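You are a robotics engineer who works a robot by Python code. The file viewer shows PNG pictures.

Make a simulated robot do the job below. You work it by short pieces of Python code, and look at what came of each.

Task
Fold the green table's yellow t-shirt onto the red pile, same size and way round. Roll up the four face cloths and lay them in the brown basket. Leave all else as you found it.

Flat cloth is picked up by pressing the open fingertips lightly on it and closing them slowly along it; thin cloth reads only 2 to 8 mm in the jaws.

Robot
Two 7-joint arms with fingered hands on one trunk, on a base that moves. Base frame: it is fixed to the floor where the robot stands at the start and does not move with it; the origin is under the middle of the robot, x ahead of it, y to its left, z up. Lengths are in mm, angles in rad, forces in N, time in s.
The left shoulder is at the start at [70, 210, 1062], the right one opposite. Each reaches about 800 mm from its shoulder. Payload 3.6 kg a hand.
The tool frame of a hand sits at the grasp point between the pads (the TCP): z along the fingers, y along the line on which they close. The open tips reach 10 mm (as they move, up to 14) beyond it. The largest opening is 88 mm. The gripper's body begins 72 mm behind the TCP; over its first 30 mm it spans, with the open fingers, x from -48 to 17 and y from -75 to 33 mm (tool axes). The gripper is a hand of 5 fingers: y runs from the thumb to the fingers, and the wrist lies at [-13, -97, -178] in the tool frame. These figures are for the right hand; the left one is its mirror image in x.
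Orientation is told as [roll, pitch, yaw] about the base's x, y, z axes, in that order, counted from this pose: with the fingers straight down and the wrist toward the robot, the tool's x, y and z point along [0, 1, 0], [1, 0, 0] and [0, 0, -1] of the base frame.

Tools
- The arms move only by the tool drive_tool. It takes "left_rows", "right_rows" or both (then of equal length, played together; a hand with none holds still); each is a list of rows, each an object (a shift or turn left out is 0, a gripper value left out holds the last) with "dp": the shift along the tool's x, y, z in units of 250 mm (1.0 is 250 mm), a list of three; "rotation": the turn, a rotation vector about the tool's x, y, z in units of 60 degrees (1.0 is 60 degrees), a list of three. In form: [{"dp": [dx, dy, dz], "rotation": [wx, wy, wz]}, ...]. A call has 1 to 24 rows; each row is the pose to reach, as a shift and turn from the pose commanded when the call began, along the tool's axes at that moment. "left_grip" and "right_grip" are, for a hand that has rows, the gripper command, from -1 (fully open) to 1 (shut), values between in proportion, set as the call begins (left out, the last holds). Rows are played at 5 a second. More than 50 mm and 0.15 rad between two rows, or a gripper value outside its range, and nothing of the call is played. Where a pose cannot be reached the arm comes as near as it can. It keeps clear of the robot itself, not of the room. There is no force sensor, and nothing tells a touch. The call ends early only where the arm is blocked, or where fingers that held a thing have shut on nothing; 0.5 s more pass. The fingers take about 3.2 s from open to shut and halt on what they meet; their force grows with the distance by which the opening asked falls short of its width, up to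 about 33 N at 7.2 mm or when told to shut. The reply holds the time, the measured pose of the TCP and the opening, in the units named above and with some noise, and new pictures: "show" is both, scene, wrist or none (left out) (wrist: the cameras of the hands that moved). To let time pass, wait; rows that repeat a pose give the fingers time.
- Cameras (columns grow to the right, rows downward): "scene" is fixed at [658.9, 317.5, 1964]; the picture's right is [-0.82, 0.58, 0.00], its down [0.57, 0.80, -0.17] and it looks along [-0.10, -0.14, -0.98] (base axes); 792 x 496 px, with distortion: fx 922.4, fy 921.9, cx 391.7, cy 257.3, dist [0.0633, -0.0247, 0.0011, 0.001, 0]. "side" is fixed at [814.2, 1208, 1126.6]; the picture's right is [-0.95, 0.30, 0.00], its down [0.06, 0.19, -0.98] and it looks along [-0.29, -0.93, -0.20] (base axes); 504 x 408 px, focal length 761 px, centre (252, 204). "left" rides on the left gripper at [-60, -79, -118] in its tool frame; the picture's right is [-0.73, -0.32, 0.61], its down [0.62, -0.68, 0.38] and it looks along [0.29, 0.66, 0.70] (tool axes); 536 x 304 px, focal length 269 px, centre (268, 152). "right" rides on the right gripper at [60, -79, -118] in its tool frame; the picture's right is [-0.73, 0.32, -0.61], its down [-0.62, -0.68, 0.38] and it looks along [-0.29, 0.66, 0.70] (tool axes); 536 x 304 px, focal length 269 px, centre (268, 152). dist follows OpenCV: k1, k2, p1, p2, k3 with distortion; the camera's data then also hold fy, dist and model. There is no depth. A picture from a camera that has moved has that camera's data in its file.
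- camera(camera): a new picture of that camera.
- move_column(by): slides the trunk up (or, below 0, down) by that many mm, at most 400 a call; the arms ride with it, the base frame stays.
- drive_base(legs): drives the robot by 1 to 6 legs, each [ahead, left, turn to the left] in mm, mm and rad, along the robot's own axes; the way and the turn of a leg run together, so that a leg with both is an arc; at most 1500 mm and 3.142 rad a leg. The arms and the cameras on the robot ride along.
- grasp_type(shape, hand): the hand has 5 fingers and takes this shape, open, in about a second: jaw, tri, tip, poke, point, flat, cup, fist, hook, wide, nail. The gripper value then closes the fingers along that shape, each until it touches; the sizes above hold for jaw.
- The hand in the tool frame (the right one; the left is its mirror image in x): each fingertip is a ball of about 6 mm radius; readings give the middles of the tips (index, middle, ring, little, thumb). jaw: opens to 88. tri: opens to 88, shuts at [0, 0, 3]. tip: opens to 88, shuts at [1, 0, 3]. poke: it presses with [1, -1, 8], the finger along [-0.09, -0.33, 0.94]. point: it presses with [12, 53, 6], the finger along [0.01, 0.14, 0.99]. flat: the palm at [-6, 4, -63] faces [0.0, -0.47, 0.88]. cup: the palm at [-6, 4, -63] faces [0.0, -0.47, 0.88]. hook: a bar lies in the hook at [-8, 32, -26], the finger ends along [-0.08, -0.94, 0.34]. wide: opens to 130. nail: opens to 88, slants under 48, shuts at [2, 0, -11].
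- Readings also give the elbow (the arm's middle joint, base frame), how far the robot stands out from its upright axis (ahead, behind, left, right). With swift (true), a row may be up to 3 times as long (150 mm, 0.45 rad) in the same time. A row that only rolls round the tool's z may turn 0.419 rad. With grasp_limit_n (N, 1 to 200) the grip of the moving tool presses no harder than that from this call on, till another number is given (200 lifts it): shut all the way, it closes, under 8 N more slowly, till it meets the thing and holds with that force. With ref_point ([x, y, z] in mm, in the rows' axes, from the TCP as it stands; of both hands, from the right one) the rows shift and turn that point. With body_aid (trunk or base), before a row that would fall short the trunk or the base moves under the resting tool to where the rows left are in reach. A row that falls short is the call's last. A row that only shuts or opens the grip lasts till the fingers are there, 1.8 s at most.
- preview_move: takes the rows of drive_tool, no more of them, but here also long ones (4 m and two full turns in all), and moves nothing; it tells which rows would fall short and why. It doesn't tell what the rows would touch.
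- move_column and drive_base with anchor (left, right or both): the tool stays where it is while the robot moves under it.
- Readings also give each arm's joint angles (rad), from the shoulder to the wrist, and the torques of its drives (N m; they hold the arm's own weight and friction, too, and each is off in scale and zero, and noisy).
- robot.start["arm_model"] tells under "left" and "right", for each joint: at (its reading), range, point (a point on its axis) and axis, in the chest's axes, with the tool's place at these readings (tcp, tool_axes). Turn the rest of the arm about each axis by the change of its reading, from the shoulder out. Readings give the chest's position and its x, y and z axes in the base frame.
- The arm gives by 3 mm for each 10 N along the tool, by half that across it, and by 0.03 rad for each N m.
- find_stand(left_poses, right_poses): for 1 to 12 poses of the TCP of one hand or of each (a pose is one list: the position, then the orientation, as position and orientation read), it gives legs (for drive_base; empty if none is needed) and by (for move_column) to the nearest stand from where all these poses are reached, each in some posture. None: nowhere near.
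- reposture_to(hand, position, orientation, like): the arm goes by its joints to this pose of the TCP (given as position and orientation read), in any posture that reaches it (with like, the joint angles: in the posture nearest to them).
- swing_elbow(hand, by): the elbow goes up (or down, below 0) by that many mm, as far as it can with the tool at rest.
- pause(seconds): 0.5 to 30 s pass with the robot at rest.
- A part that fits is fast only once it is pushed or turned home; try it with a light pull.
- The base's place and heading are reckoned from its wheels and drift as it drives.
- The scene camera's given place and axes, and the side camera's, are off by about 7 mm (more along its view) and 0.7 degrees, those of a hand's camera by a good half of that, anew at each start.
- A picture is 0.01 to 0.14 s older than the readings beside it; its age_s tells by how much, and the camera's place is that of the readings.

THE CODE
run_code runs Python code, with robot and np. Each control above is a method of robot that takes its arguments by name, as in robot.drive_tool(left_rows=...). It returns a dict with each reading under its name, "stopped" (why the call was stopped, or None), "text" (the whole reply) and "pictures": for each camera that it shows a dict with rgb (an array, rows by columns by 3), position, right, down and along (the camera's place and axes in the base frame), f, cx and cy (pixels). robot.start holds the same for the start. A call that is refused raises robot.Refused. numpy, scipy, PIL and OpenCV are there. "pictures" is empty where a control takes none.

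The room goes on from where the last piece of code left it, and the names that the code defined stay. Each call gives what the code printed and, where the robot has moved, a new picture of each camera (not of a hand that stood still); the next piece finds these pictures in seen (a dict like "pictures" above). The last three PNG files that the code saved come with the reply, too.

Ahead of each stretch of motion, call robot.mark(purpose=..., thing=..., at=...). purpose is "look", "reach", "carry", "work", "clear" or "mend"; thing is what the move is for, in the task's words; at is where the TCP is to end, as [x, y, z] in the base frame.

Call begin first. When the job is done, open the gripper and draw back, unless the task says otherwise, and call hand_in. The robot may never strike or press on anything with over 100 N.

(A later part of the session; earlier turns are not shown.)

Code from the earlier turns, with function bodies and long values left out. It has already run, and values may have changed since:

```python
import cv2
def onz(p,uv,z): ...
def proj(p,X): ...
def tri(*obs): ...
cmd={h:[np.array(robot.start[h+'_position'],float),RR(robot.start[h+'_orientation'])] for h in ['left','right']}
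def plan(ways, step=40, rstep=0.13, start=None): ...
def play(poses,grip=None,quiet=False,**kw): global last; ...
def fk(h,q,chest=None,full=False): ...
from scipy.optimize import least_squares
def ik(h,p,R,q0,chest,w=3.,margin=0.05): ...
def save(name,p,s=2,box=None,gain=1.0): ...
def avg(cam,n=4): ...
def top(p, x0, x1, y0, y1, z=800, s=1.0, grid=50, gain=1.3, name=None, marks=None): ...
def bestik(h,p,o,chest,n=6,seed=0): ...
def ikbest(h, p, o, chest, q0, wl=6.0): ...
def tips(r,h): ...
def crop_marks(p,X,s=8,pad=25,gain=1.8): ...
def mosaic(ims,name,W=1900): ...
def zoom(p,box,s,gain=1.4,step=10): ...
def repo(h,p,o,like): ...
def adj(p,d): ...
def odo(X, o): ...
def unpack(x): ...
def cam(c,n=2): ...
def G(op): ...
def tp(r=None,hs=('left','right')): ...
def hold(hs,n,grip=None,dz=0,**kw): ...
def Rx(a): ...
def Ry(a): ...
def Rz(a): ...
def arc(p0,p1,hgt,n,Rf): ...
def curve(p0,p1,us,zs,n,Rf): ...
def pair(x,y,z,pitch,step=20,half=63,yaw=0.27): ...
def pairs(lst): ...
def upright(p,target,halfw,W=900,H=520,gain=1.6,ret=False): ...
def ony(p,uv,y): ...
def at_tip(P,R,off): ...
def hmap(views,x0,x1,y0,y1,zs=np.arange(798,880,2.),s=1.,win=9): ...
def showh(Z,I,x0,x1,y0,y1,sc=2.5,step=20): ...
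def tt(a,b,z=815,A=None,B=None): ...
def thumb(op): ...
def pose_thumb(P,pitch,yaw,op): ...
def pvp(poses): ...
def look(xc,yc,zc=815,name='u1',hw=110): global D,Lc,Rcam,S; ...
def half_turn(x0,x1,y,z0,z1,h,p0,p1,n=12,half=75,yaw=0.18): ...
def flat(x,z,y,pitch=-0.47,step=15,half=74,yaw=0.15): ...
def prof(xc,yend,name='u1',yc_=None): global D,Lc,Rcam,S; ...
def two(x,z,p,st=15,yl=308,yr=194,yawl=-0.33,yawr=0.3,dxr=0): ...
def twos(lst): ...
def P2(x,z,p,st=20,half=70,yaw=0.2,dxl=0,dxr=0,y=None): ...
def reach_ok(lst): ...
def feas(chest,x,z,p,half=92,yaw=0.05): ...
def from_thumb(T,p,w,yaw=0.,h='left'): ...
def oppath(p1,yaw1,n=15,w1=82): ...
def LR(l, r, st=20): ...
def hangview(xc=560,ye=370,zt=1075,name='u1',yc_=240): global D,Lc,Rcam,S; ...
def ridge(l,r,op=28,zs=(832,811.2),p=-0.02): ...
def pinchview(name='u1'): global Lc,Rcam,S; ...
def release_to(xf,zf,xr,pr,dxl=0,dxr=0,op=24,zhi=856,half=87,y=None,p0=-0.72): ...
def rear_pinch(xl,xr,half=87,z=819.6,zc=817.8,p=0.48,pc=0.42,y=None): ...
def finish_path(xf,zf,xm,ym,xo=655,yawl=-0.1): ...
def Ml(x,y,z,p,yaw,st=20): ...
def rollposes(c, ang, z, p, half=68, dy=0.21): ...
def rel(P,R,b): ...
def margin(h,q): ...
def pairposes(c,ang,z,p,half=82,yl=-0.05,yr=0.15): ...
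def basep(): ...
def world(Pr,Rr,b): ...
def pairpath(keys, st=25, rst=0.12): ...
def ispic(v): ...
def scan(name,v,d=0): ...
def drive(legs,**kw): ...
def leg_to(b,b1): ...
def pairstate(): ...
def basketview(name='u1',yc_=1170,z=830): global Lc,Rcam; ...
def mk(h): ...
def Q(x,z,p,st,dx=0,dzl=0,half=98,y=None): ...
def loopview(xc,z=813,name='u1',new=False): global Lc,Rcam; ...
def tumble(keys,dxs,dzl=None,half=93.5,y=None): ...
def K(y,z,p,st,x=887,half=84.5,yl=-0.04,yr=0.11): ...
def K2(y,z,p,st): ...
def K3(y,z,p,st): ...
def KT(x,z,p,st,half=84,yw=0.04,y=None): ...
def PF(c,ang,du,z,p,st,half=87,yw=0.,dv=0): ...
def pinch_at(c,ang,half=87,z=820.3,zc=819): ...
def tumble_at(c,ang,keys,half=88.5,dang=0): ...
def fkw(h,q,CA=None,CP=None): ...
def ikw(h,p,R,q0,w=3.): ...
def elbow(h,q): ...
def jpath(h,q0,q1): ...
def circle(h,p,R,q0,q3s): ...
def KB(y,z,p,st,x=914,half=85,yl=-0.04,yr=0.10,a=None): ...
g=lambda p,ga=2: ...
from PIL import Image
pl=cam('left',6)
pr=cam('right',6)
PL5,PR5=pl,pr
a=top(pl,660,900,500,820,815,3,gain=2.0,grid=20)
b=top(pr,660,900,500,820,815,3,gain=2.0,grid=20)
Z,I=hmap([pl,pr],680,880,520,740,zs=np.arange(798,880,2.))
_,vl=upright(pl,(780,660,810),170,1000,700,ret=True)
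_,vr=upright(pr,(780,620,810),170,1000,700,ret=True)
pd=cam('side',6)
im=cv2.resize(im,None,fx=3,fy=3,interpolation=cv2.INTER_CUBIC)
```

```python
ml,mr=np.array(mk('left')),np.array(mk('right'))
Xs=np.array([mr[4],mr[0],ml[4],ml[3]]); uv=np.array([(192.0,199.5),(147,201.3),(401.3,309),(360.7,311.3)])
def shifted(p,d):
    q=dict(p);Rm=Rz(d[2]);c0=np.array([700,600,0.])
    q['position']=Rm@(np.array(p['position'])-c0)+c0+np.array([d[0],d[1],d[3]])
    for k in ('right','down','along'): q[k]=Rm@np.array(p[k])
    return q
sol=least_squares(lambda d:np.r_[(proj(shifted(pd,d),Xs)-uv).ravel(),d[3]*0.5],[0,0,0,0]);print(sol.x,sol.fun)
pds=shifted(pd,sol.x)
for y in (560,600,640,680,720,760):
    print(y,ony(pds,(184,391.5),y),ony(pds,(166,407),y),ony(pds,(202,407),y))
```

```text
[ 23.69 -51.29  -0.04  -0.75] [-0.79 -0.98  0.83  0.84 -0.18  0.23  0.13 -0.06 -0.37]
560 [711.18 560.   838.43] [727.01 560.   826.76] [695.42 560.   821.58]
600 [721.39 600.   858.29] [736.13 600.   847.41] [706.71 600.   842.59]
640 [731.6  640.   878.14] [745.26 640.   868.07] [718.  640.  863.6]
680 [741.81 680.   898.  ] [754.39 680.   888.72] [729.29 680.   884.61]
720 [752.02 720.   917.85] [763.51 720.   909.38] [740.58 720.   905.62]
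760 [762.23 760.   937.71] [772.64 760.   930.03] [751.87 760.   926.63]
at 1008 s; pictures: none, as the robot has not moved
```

```python
robot.mark(purpose='reach',thing='purple face cloth',at=[735,500,860])
ps=plan({'right':[Ml(735,495,862,-0.5,1.0,30)],'left':[Ml(760,790,915,0.0,-0.04,30)]})
if pvp(ps):
    r=play(ps,{'right':G(30),'left':G(30)})
pl=cam('left',4); pr=cam('right',4)
a,vl2=upright(pl,(780,740,820),110,950,650,gain=2.0,ret=True); b,vr2=upright(pr,(745,570,820),110,950,650,gain=2.0,ret=True)
mosaic([a,b],'a',W=1950)
```

```text
right [735.0, 493.4, 861.7] [0.002, -0.504, 1.002] open 29.6 elbow [384.0, 239.0, 1032.0] q [0.965, 0.724, -1.189, 1.278, 2.201, -0.571, -1.204]
  left [760.0, 789.3, 915.4] [0.002, -0.002, -0.04] open 29.6 elbow [460.0, 1005.0, 1174.0] q [1.646, 0.653, -1.904, 1.527, 1.038, -0.92, 1.133]
  t 1010.7 stopped None chest [121.5, 641.1, 1164.0]
at 1011 s; pictures: scene, right, left, side, a.png
```

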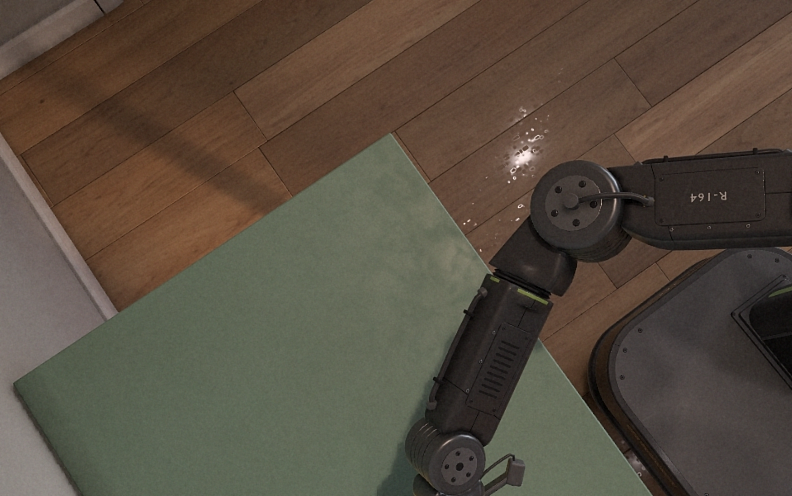

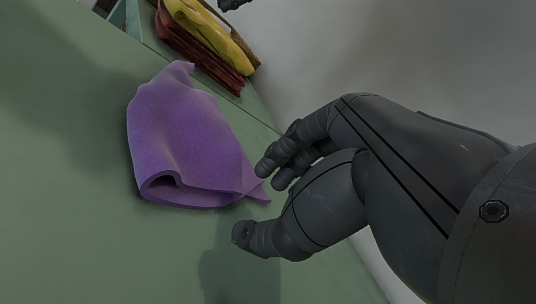

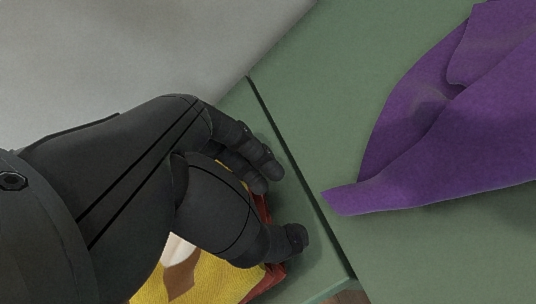

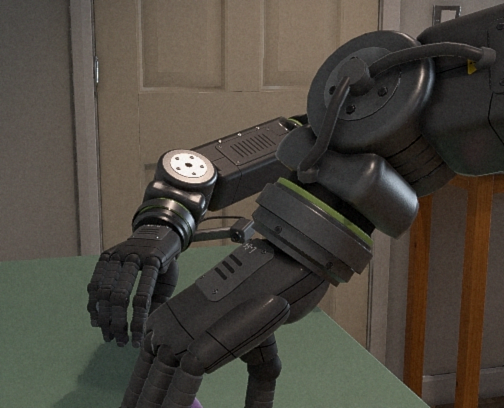

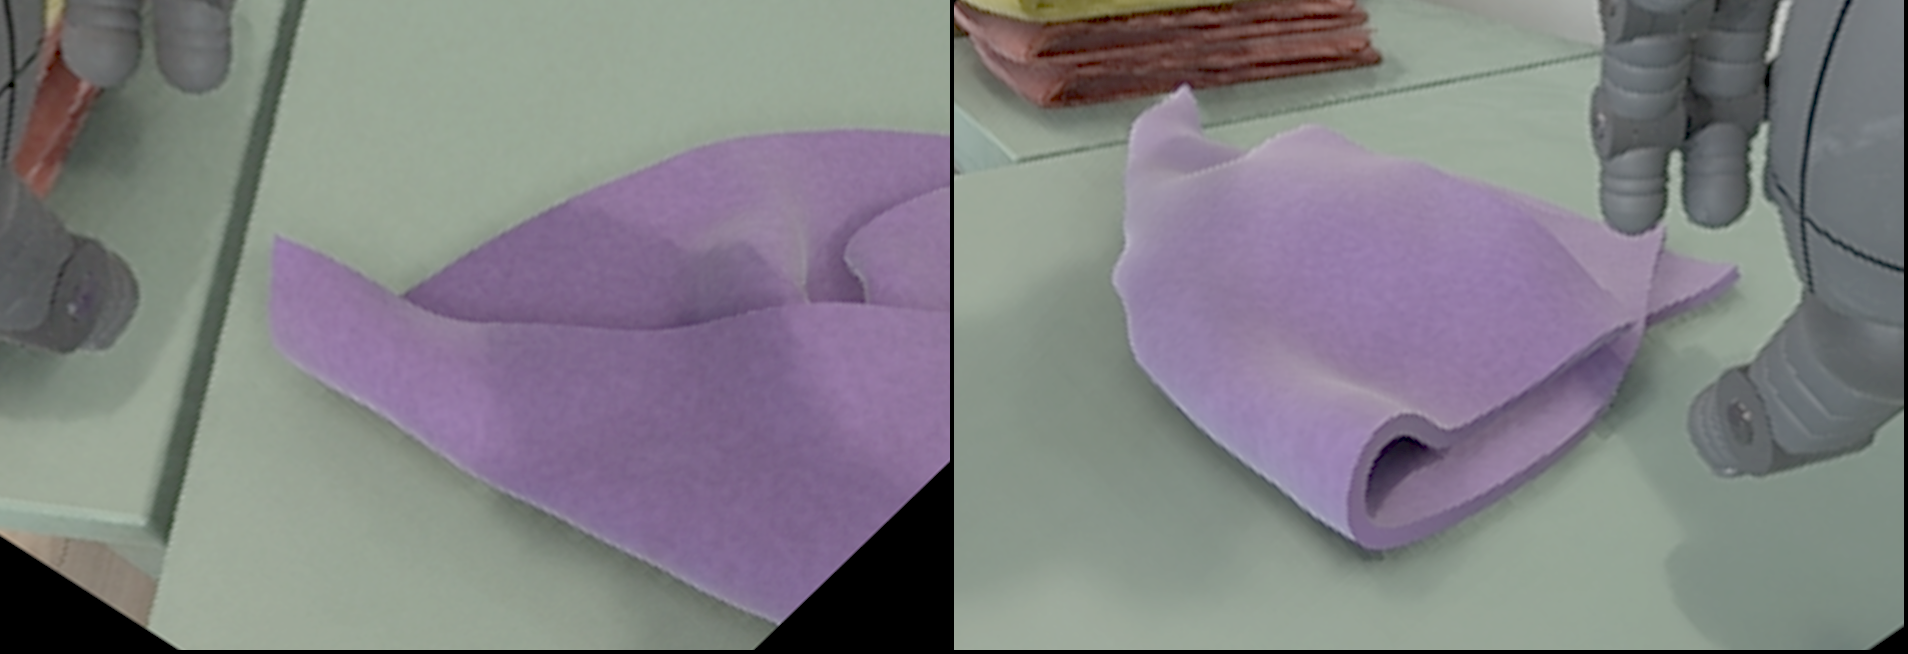

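```python
o=954
print('H',tri((vr2,(1640-o,320)),(vr,(711,1112-704)),(vl,(770,222))))
print('F',tri((vr2,(1735-o,266)),(vr,(745,986-704)),(vl,(671,141))))
print('C1',tri((vr2,(1185-o,85)),(vl,(96,407)),(vl2,(275,236))))
print('C1 foldend',tri((vl,(122,484)),(vl2,(277,345))))
# edge curves: match by epipolar closeness
def curve3(va,pa,vb,pb):
    pb=np.array(pb,float);t=np.linspace(0,len(pb)-1,400);B=np.c_[np.interp(t,range(len(pb)),pb[:,0]),np.interp(t,range(len(pb)),pb[:,1])]
    for a in pa:
        res=[tri((va,a),(vb,b)) for b in B];e=[np.abs(np.array(x[1])).sum() for x in res];k=int(np.argmin(e));print(a,res[k][0].round(1),round(e[k],1))
curve3(vr2,[(1600-o,338),(1560-o,362),(1520-o,385),(1480-o,408),(1445-o,427),(1410-o,413)],vr,[(711,408),(700,440),(678,490),(655,540),(641,585),(636,640),(630,690)])
print('low')
curve3(vr2,[(1635-o,340),(1615-o,385),(1570-o,430),(1520-o,467),(1460-o,503)],vr,[(711,408),(713,460),(710,520),(697,575),(675,630),(645,685)])
print('far edge')
curve3(vl2,[(340,262),(400,295),(450,318),(520,323),(600,330),(680,328),(760,310),(850,303),(940,309)],vl,[(96,407),(150,409),(210,417),(260,413),(310,392),(380,368),(420,340),(470,303),(530,290),(600,263),(680,237),(760,221)])
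```

```text
H (array([792.3 , 547.38, 813.96]), [array([-4.9,  1.7]), array([ 4.1, -4. ]), array([0.9, 1.8])])
F (array([849.16, 557.35, 808.63]), [array([-1.2,  1. ]), array([ 1. , -2.8]), array([1.1, 1.4])])
C1 (array([798.65, 788.58, 824.32]), [array([-1.2,  0.9]), array([ 0.1, -1.3]), array([ 0. , -0.8])])
C1 foldend (array([776.99, 788.07, 809.89]), [array([2.1, 0.3]), array([-2.4, -1.3])])
(646, 338) [778.6 546.7 814.5] 0.2
(606, 362) [764.2 546.2 813.4] 0.0
(566, 385) [751.  545.8 812.6] 0.5
(526, 408) [738.7 545.4 811.9] 0.5
(491, 427) [727.3 543.9 812.6] 0.5
(456, 413) [715.7 541.  822.2] 0.1
low
(681, 340) [794.3 548.4 807.7] 0.7
(661, 385) [778.1 540.6 804.4] 0.2
(616, 430) [754.1 533.1 805.8] 0.2
(566, 467) [735.9 530.2 806. ] 0.2
(506, 503) [718.9 529.6 805.6] 0.0
far edge
(340, 262) [796.7 773.8 816.4] 0.0
(400, 295) [791.2 759.1 811.4] 0.2
(450, 318) [783.2 746.1 816.4] 0.2
(520, 323) [782.1 729.5 818.1] 0.9
(600, 330) [778.5 711.5 824. ] 0.2
(680, 328) [776.6 694.9 831.1] 0.9
(760, 310) [779.3 678.5 836.5] 0.0
(850, 303) [783.5 658.  834. ] 0.5
(940, 309) [783.5 638.4 833.5] 0.4
at 1011 s; pictures: none, as the robot has not moved
```

```python
print('C2 edge')
curve3(vl,[(590,168),(560,198),(530,220),(505,243),(494,268),(503,285)],vr,[(675,241),(620,243),(560,241),(500,239),(475,247),(458,265),(447,281)])
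print('far edge right part')
curve3(vr2,[(1610-o,296),(1580-o,262),(1550-o,230),(1520-o,202),(1480-o,183),(1440-o,170)],vr,[(711,408),(680,392),(640,365),(590,340),(540,320),(490,300),(447,281),(400,262),(358,244)])
curve3(vl,[(740,223),(700,233),(660,244),(620,257),(580,271),(540,285)],vr,[(711,408),(680,392),(640,365),(590,340),(540,320),(490,300),(447,281),(400,262),(358,244)])
a,va=upright(pl,(800,620,825),70,950,650,gain=2.0,ret=True); b,vb=upright(pr,(795,590,822),60,950,650,gain=2.0,ret=True)
a2,_=upright(PL5,(800,610,825),70,950,650,gain=2.0,ret=True); b2,_=upright(PR5,(795,610,822),70,950,650,gain=2.0,ret=True)
def enh(im):
    f=im.astype(np.float32);m=cv2.GaussianBlur(f,(0,0),40);return np.clip(m+(cv2.GaussianBlur(f,(0,0),1.5)-m)*2.5,0,255).astype(np.uint8)
mosaic([enh(a),enh(b),enh(a2),enh(b2)],'a',W=1950)
```

```text
C2 edge
(590, 168) [847.3 594.4 810.1] 0.0
(560, 198) [834.7 613.  812.9] 0.0
(530, 220) [832.7 626.  808.1] 0.0
(505, 243) [823.7 640.  810.6] 0.0
(494, 268) [813.1 648.6 811.8] 0.0
(503, 285) [803.5 649.1 813.3] 0.0
far edge right part
(656, 296) [785.5 550.5 822. ] 0.1
(626, 262) [781.  556.8 830.1] 0.0
(596, 230) [779.  565.2 836.2] 0.0
(566, 202) [777.4 574.  841.2] 0.2
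(526, 183) [777.7 588.7 842. ] 0.1
(486, 170) [777.5 604.  841.4] 0.1
(740, 223) [780.1 572.1 836.7] 0.0
(700, 233) [779.9 587.8 838.5] 0.0
(660, 244) [769.6 610.2 853.3] 0.0
(620, 257) [768.3 624.9 855. ] 0.0
(580, 271) [769.9 637.5 852.2] 0.0
(540, 285) [769.7 651.  852. ] 0.0
at 1011 s; pictures: a.png
```

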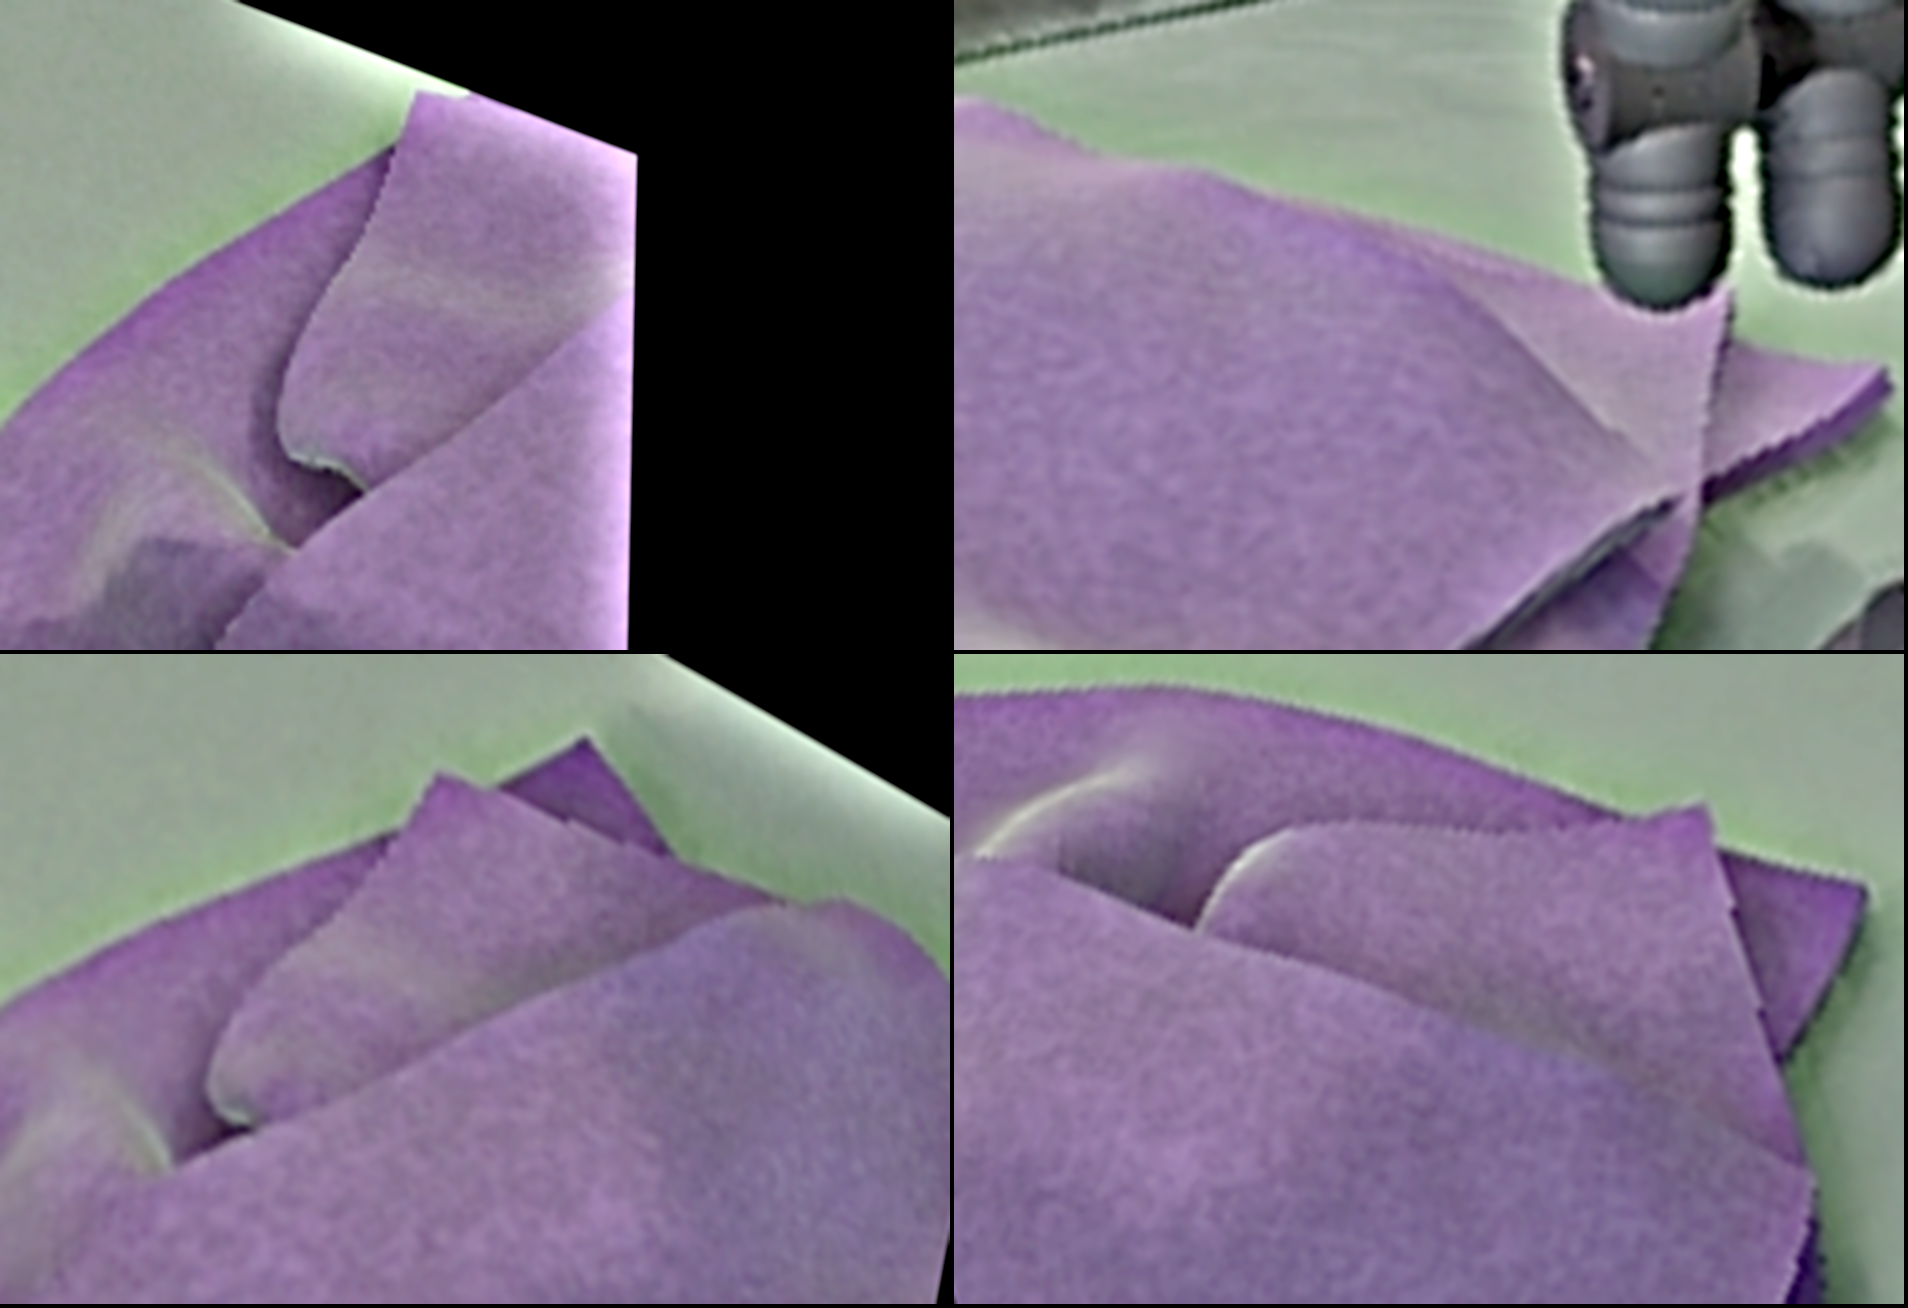

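```python
robot.mark(purpose='reach',thing='purple face cloth',at=[785,597,885])
ps=plan({'right':[Ml(735,520,900,-0.2,0.65,30),Ml(738,568,890,0.48,0.05,30)],'left':[Ml(755,775,905,0.2,-0.04,30),Ml(748,752,870,0.48,-0.05,30)]})
if pvp(ps):
    r=play(ps,{'right':G(38),'left':G(24)})
    b=basep();drive([leg_to(b,(b[0]+45,b[1]+26,b[2]))])
    print(cmd['left'][0],cmd['right'][0])
pl=cam('left',4); pr=cam('right',4)
a=top(pl,700,860,660,820,815,5,gain=2.0,grid=10,marks=mk('left')); b=top(pr,700,860,530,690,838,5,gain=2.0,grid=10,marks=mk('right'))
a2,vl3=upright(pl,(785,750,820),80,800,520,gain=2.0,ret=True); b2,vr3=upright(pr,(780,610,830),80,800,520,gain=2.0,ret=True)
mosaic([a,b,a2,b2],'a',W=1650)
```

```text
right [738.2, 567.7, 889.9] [0.002, 0.48, 0.051] open 36.7 elbow [487.0, 404.0, 1156.0] q [1.574, 0.136, -1.887, 0.85, 1.684, -1.197, 0.634]
  left [747.7, 751.3, 870.9] [0.003, 0.482, -0.054] open 22.6 elbow [496.0, 909.0, 1142.0] q [1.522, 0.323, -1.822, 0.937, 1.59, -1.192, 0.614]
  t 1013.7 stopped None chest [121.9, 641.3, 1164.1]
base [162.6, 670.8, -0.032] stopped None t 1015.5
[792.8 777.3 870.8] [783.9 593.1 890.2]
at 1015 s; pictures: scene, right, left, side, a.png
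```

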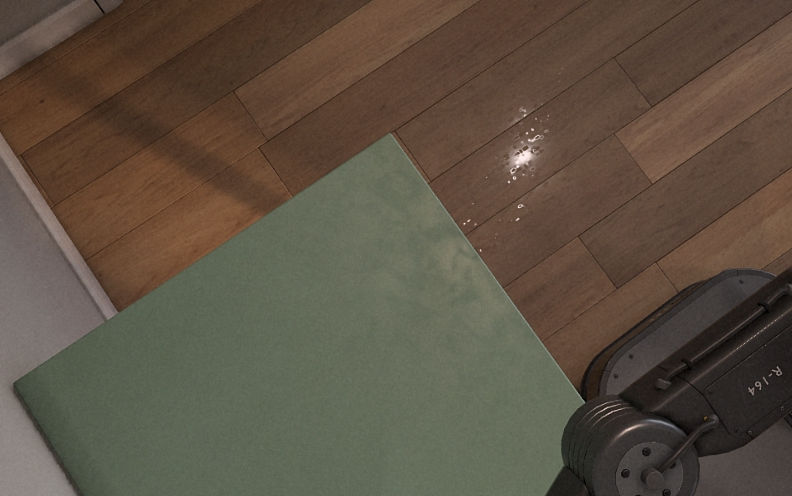

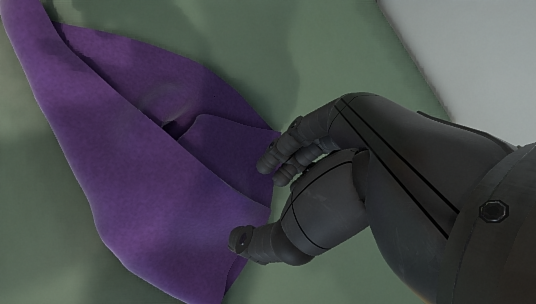

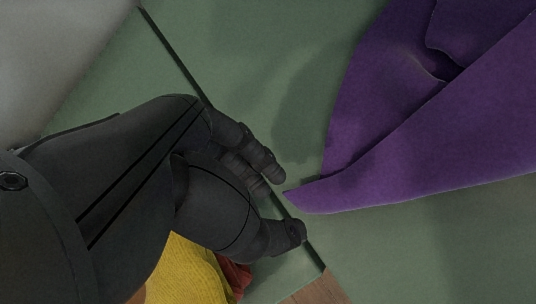

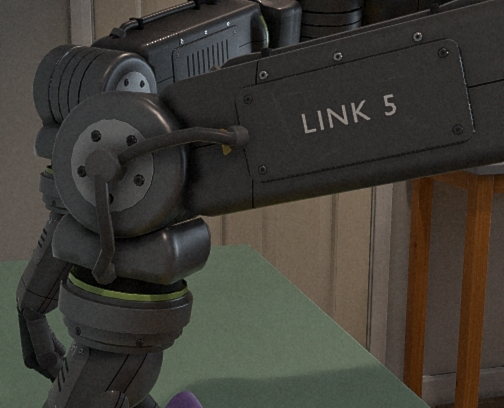

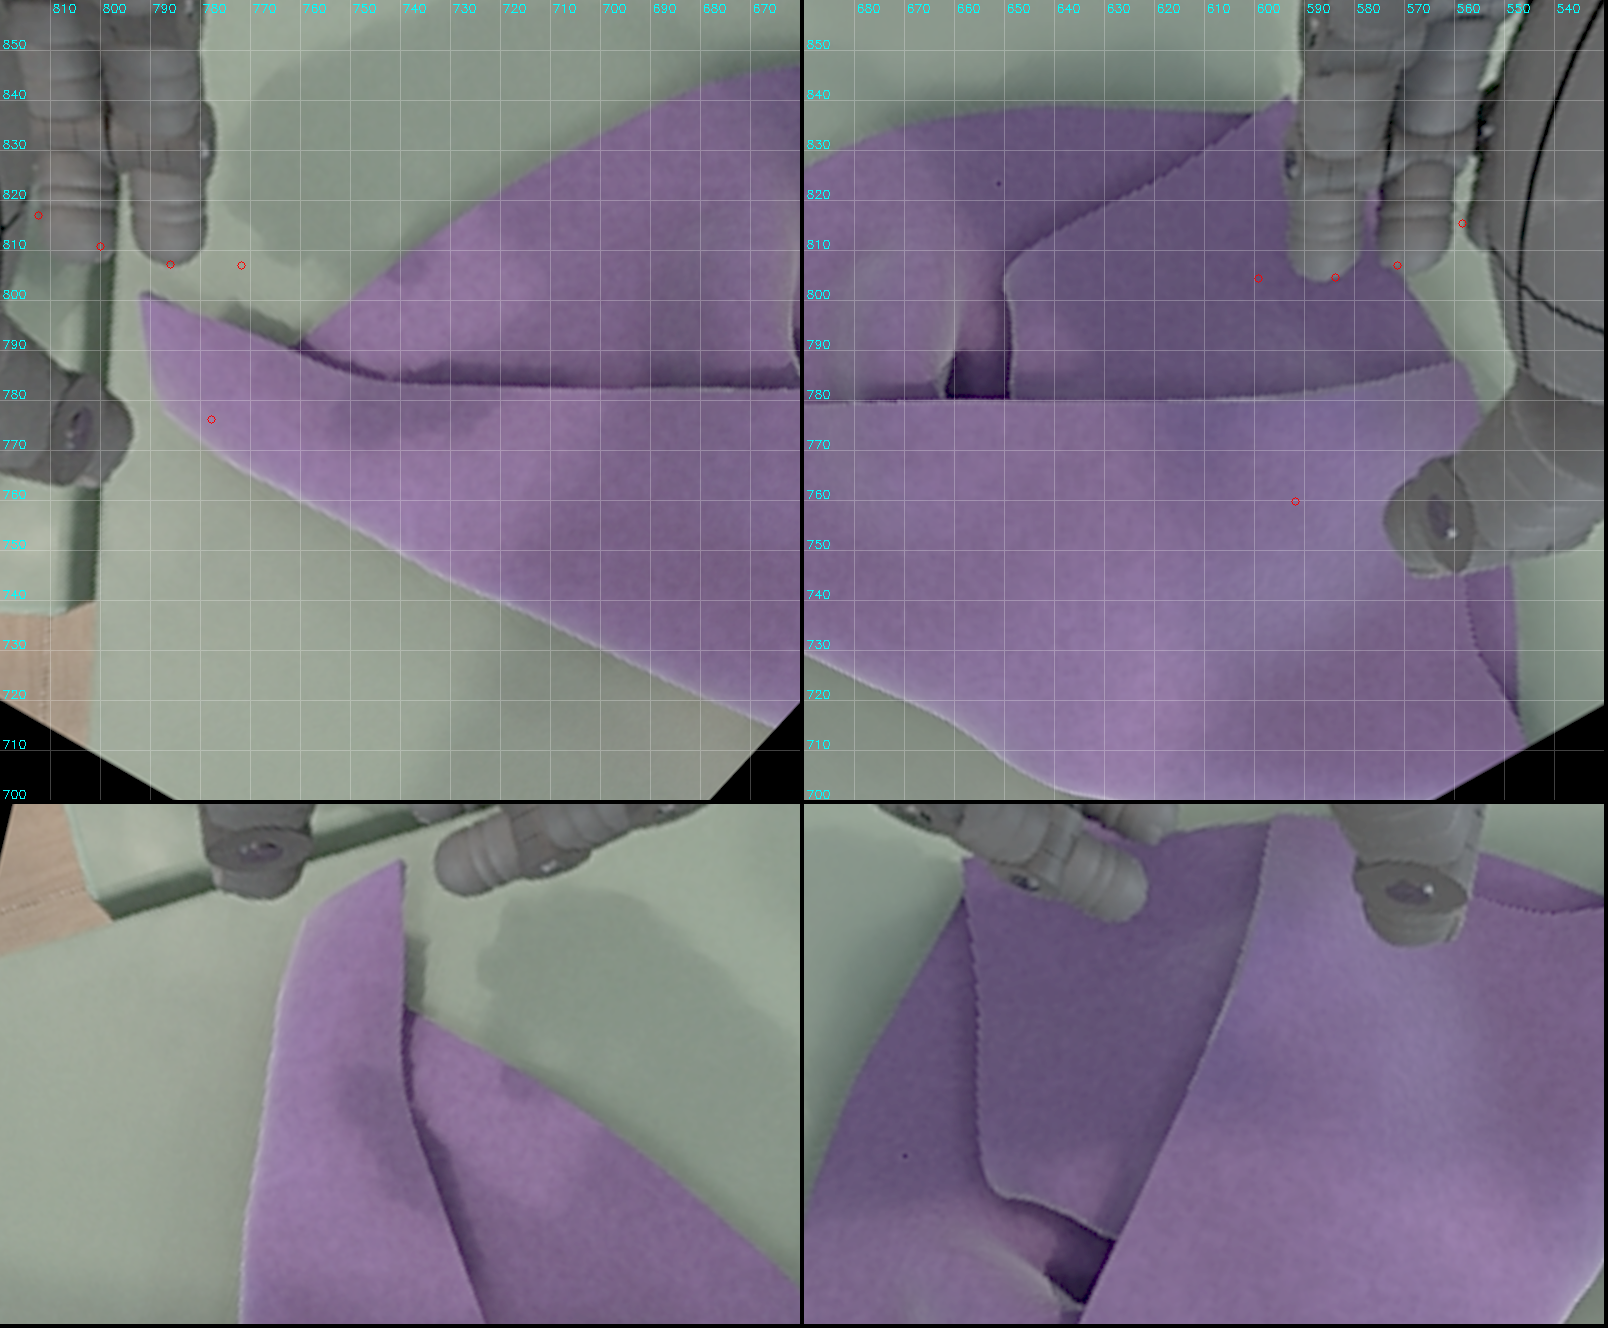

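```python
ims=[]
for z in (812,820,828,836):
    a=top(pl,760,850,600,700,z,5,gain=2.0,grid=10); b=top(pr,760,850,600,700,z,5,gain=2.0,grid=10)
    ims.append(np.vstack([enh(a),enh(b)]))
mosaic(ims,'a',W=2050)
Z,I=hmap([pr,PR5],740,850,545,700,zs=np.arange(800,870,1.5),s=1.0)
mosaic(showh(Z,I,740,850,545,700,sc=5,step=10),'b')
```

```text
at 1015 s; pictures: b.png
```

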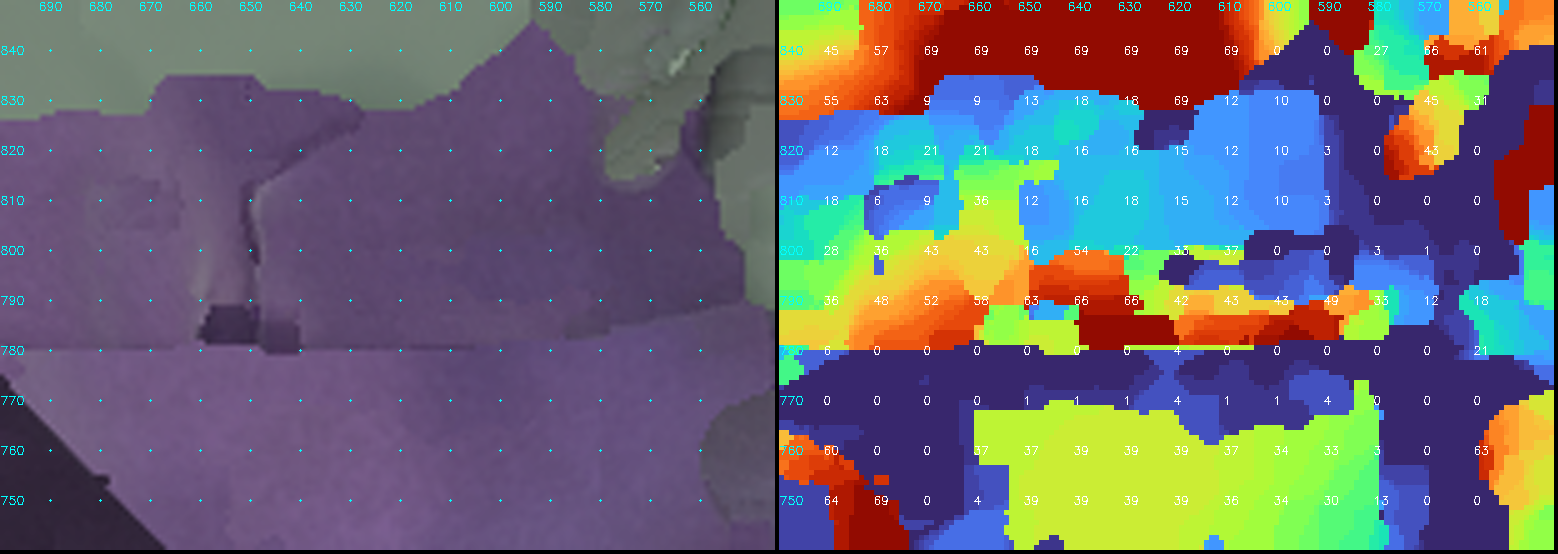

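```python
oo=np.array([804,804])
E3=[np.array(p)-oo for p in [(1270,825),(1262,890),(1245,960),(1215,1035),(1180,1110),(1140,1190),(1115,1240),(1085,1305)]]
curve3(vr3,[tuple(e) for e in E3],vr,[(711,408),(680,392),(640,365),(590,340),(540,320),(490,300),(447,281),(400,262),(358,244)])
print('C2 left edge')
curve3(vr3,[(1000-804,1195-804),(1040-804,1205-804),(1075-804,1220-804),(1112-804,1237-804)],va,[(285,440),(300,460),(330,468),(355,480),(366,492)])
a=top(pl,760,850,600,700,816,5,gain=2.0,grid=10); b=top(pr,760,850,600,700,816,5,gain=2.0,grid=10)
a2=top(pl,760,850,600,700,826,5,gain=2.0,grid=10); b2=top(pr,760,850,600,700,826,5,gain=2.0,grid=10)
mosaic([enh(a),enh(b),enh(a2),enh(b2)],'a',W=1050)
```

```text
(np.int64(466), np.int64(21)) [790.9 549.8 813.2] 0.2
(np.int64(458), np.int64(86)) [784.5 571.1 829.2] 0.2
(np.int64(441), np.int64(156)) [780.7 589.1 837.4] 0.2
(np.int64(411), np.int64(231)) [779.7 605.4 837.8] 0.2
(np.int64(376), np.int64(306)) [779.8 621.5 837. ] 0.3
(np.int64(336), np.int64(386)) [780.4 638.4 835.9] 0.4
(np.int64(311), np.int64(436)) [780.7 648.8 835. ] 0.2
(np.int64(281), np.int64(501)) [780.6 662.  834.7] 0.4
C2 left edge
(196, 391) [808.3 650.2 816. ] 0.0
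(236, 401) [799.7 648.6 816.3] 0.1
(271, 416) [791.5 648.5 819.2] 2.5
(308, 433) [783.9 650.7 829.9] 42.6
at 1015 s; pictures: a.png
```

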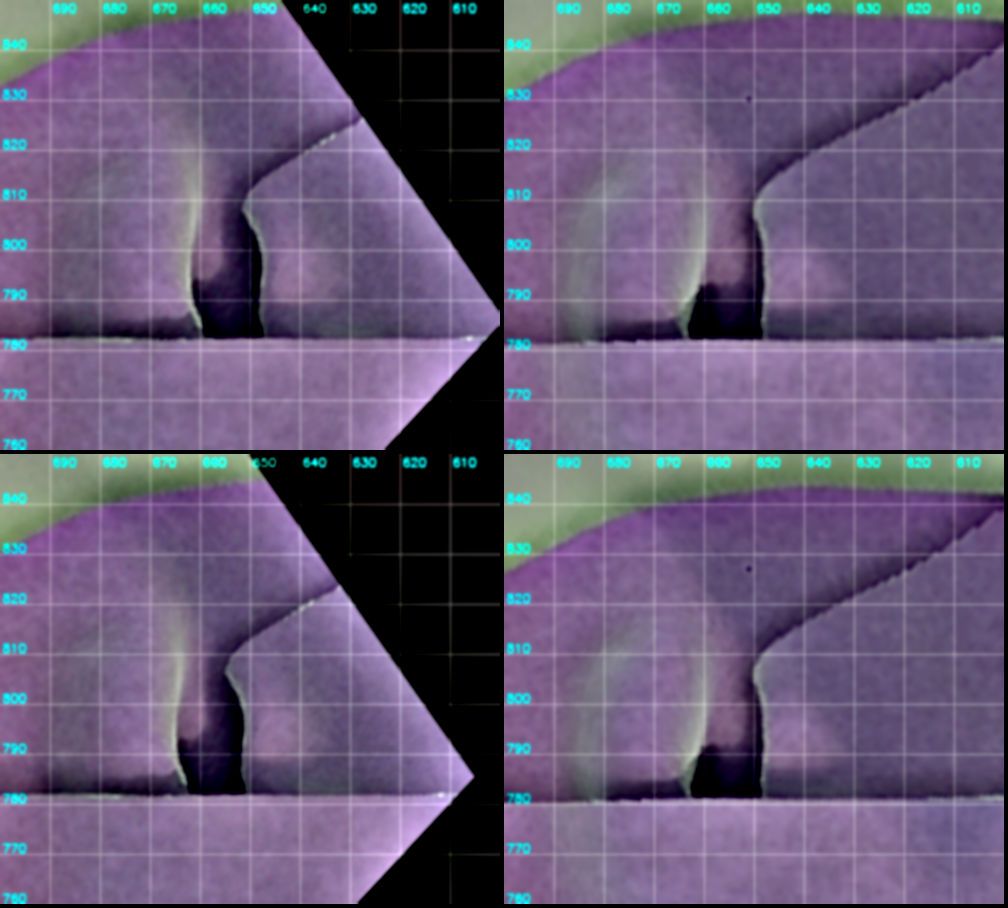

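```python
robot.mark(purpose='reach',thing='purple face cloth',at=[763,597,843])
K=[LR((794,776,836,.48,-0.05),(775,597,860,.48,0.05),18),
   LR((793.5,776,818.6,.48,-0.05),(773,597,841.7,.48,0.05),9),
   LR((787,776,818.6,.48,-0.05),(763,597,842,.48,0.05),5)]
ps=plan(twos(K))
if pvp(ps):
    play(ps,quiet=True)
    ps=plan(twos([LR((786,776,818,.46,-0.05),(762,597,844,.48,0.05),0.5)]))
    r=play(ps,{'left':1,'right':1}); tp()
pl=cam('left',3); pr=cam('right',3)
a2=upright(pl,(785,760,820),70,900,560,gain=2.0); b2=upright(pr,(765,605,838),70,900,560,gain=2.0)
mosaic([a2,b2],'a',W=1850)
```

```text
left [785.6, 775.1, 818.4] [-0.024, 0.457, -0.056] open 0.0 elbow [537.0, 938.0, 1113.0] q [1.424, 0.332, -1.819, 0.948, 1.525, -1.08, 0.656]
  right [761.6, 596.4, 843.4] [0.026, 0.477, 0.052] open 0.0 elbow [529.0, 413.0, 1135.0] q [1.506, 0.192, -1.901, 0.977, 1.609, -1.108, 0.74]
  t 1019.7 stopped None chest [166.9, 667.6, 1164.1]
   left tool tips [[-4.5, 4.0, 3.6], [10.2, 1.5, 4.6], [24.1, -0.7, 0.2], [35.7, 0.6, -10.5], [-0.9, -7.8, 4.8]] 
      z bottoms [807.5 807.4 812.  820.8 811.6] tq [16.56, 0.84, 4.14, -0.59, 0.01, 0.08, -0.06]
   right tool tips [[5.6, 3.7, 4.3], [-10.2, 3.6, 4.4], [-23.2, 2.3, 0.3], [-36.2, 5.4, -9.9], [-0.1, -9.4, 3.1]] 
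      z bottoms [832.  831.6 835.5 842.9 839. ] tq [14.96, -0.13, 4.56, -0.82, -0.08, 0.07, -0.04]
at 1020 s; pictures: scene, right, left, side, a.png
```

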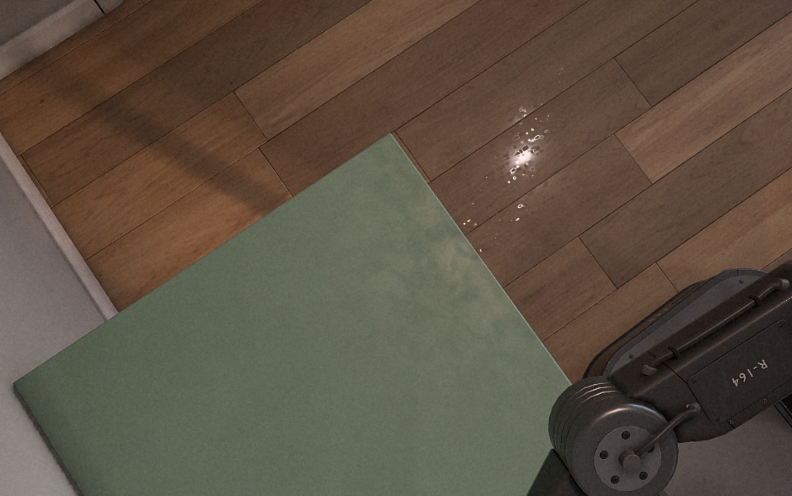

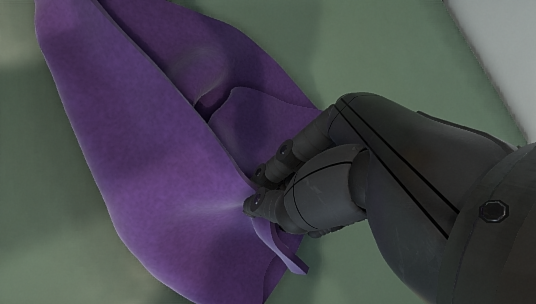

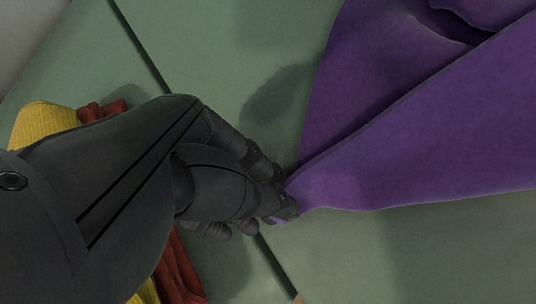

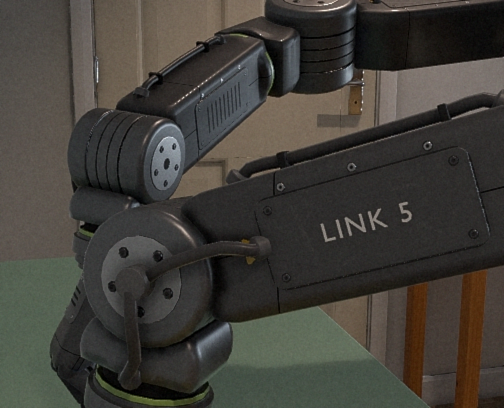

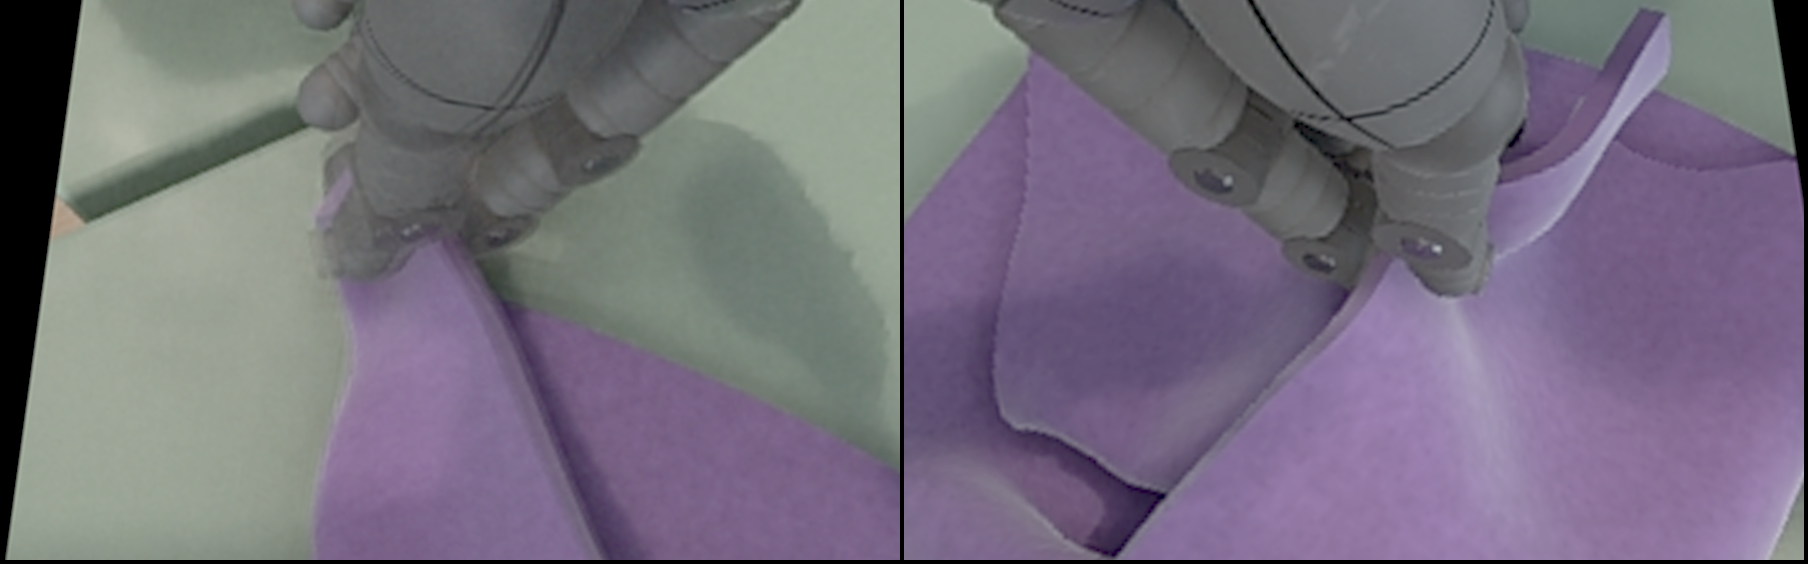

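```python
robot.mark(purpose='work',thing='purple face cloth',at=[690,560,1010])
K=[LR((772,774,862,.4,-0.05),(755,594,875,.42,0.05),18),
   LR((735,760,935,.15,-0.04),(728,577,937,.15,0.02),28),
   LR((692,745,1010,-0.1,-0.03),(687,561,1010,-0.1,-0.01),32)]
ps=plan(twos(K))
if pvp(ps):
    r=play(ps); tp()
pl=cam('left',2); pr=cam('right',2)
a2=upright(pl,(700,680,920),170,900,700,gain=2.0); b2=upright(pr,(700,620,920),170,900,700,gain=2.0)
mosaic([a2,b2],'a',W=1850)
```

```text
left [691.5, 744.4, 1010.0] [-0.002, -0.101, -0.028] open 0.0 elbow [491.0, 1033.0, 1246.0] q [1.936, 0.66, -1.936, 2.079, 0.981, -1.234, 1.587]
  right [686.3, 560.2, 1009.9] [0.002, -0.099, -0.01] open 0.0 elbow [464.0, 287.0, 1261.0] q [1.998, 0.63, -2.009, 2.07, 1.002, -1.164, 1.6]
  t 1023.0 stopped None chest [166.5, 667.5, 1163.3]
   left tool tips [[-5.9, 9.1, 4.8], [9.2, -1.8, 2.8], [24.1, -0.7, 0.2], [35.7, 0.6, -10.5], [-2.3, -3.4, 3.1]] 
      z bottoms [1000.2 1001.  1003.7 1014.4 1000.6] tq [12.47, -0.62, 5.49, -1.5, -0.47, -0.04, -0.07]
   right tool tips [[5.6, 3.7, 4.3], [-8.7, -0.1, 2.5], [-23.4, -2.2, 0.2], [-36.1, 0.6, -10.1], [0.5, -4.2, 1.8]] 
      z bottoms [1000.  1001.4 1003.4 1013.9 1001.7] tq [11.68, -1.07, 5.73, -0.96, -0.46, -0.08, -0.06]
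at 1024 s; pictures: scene, right, left, side, a.png
```

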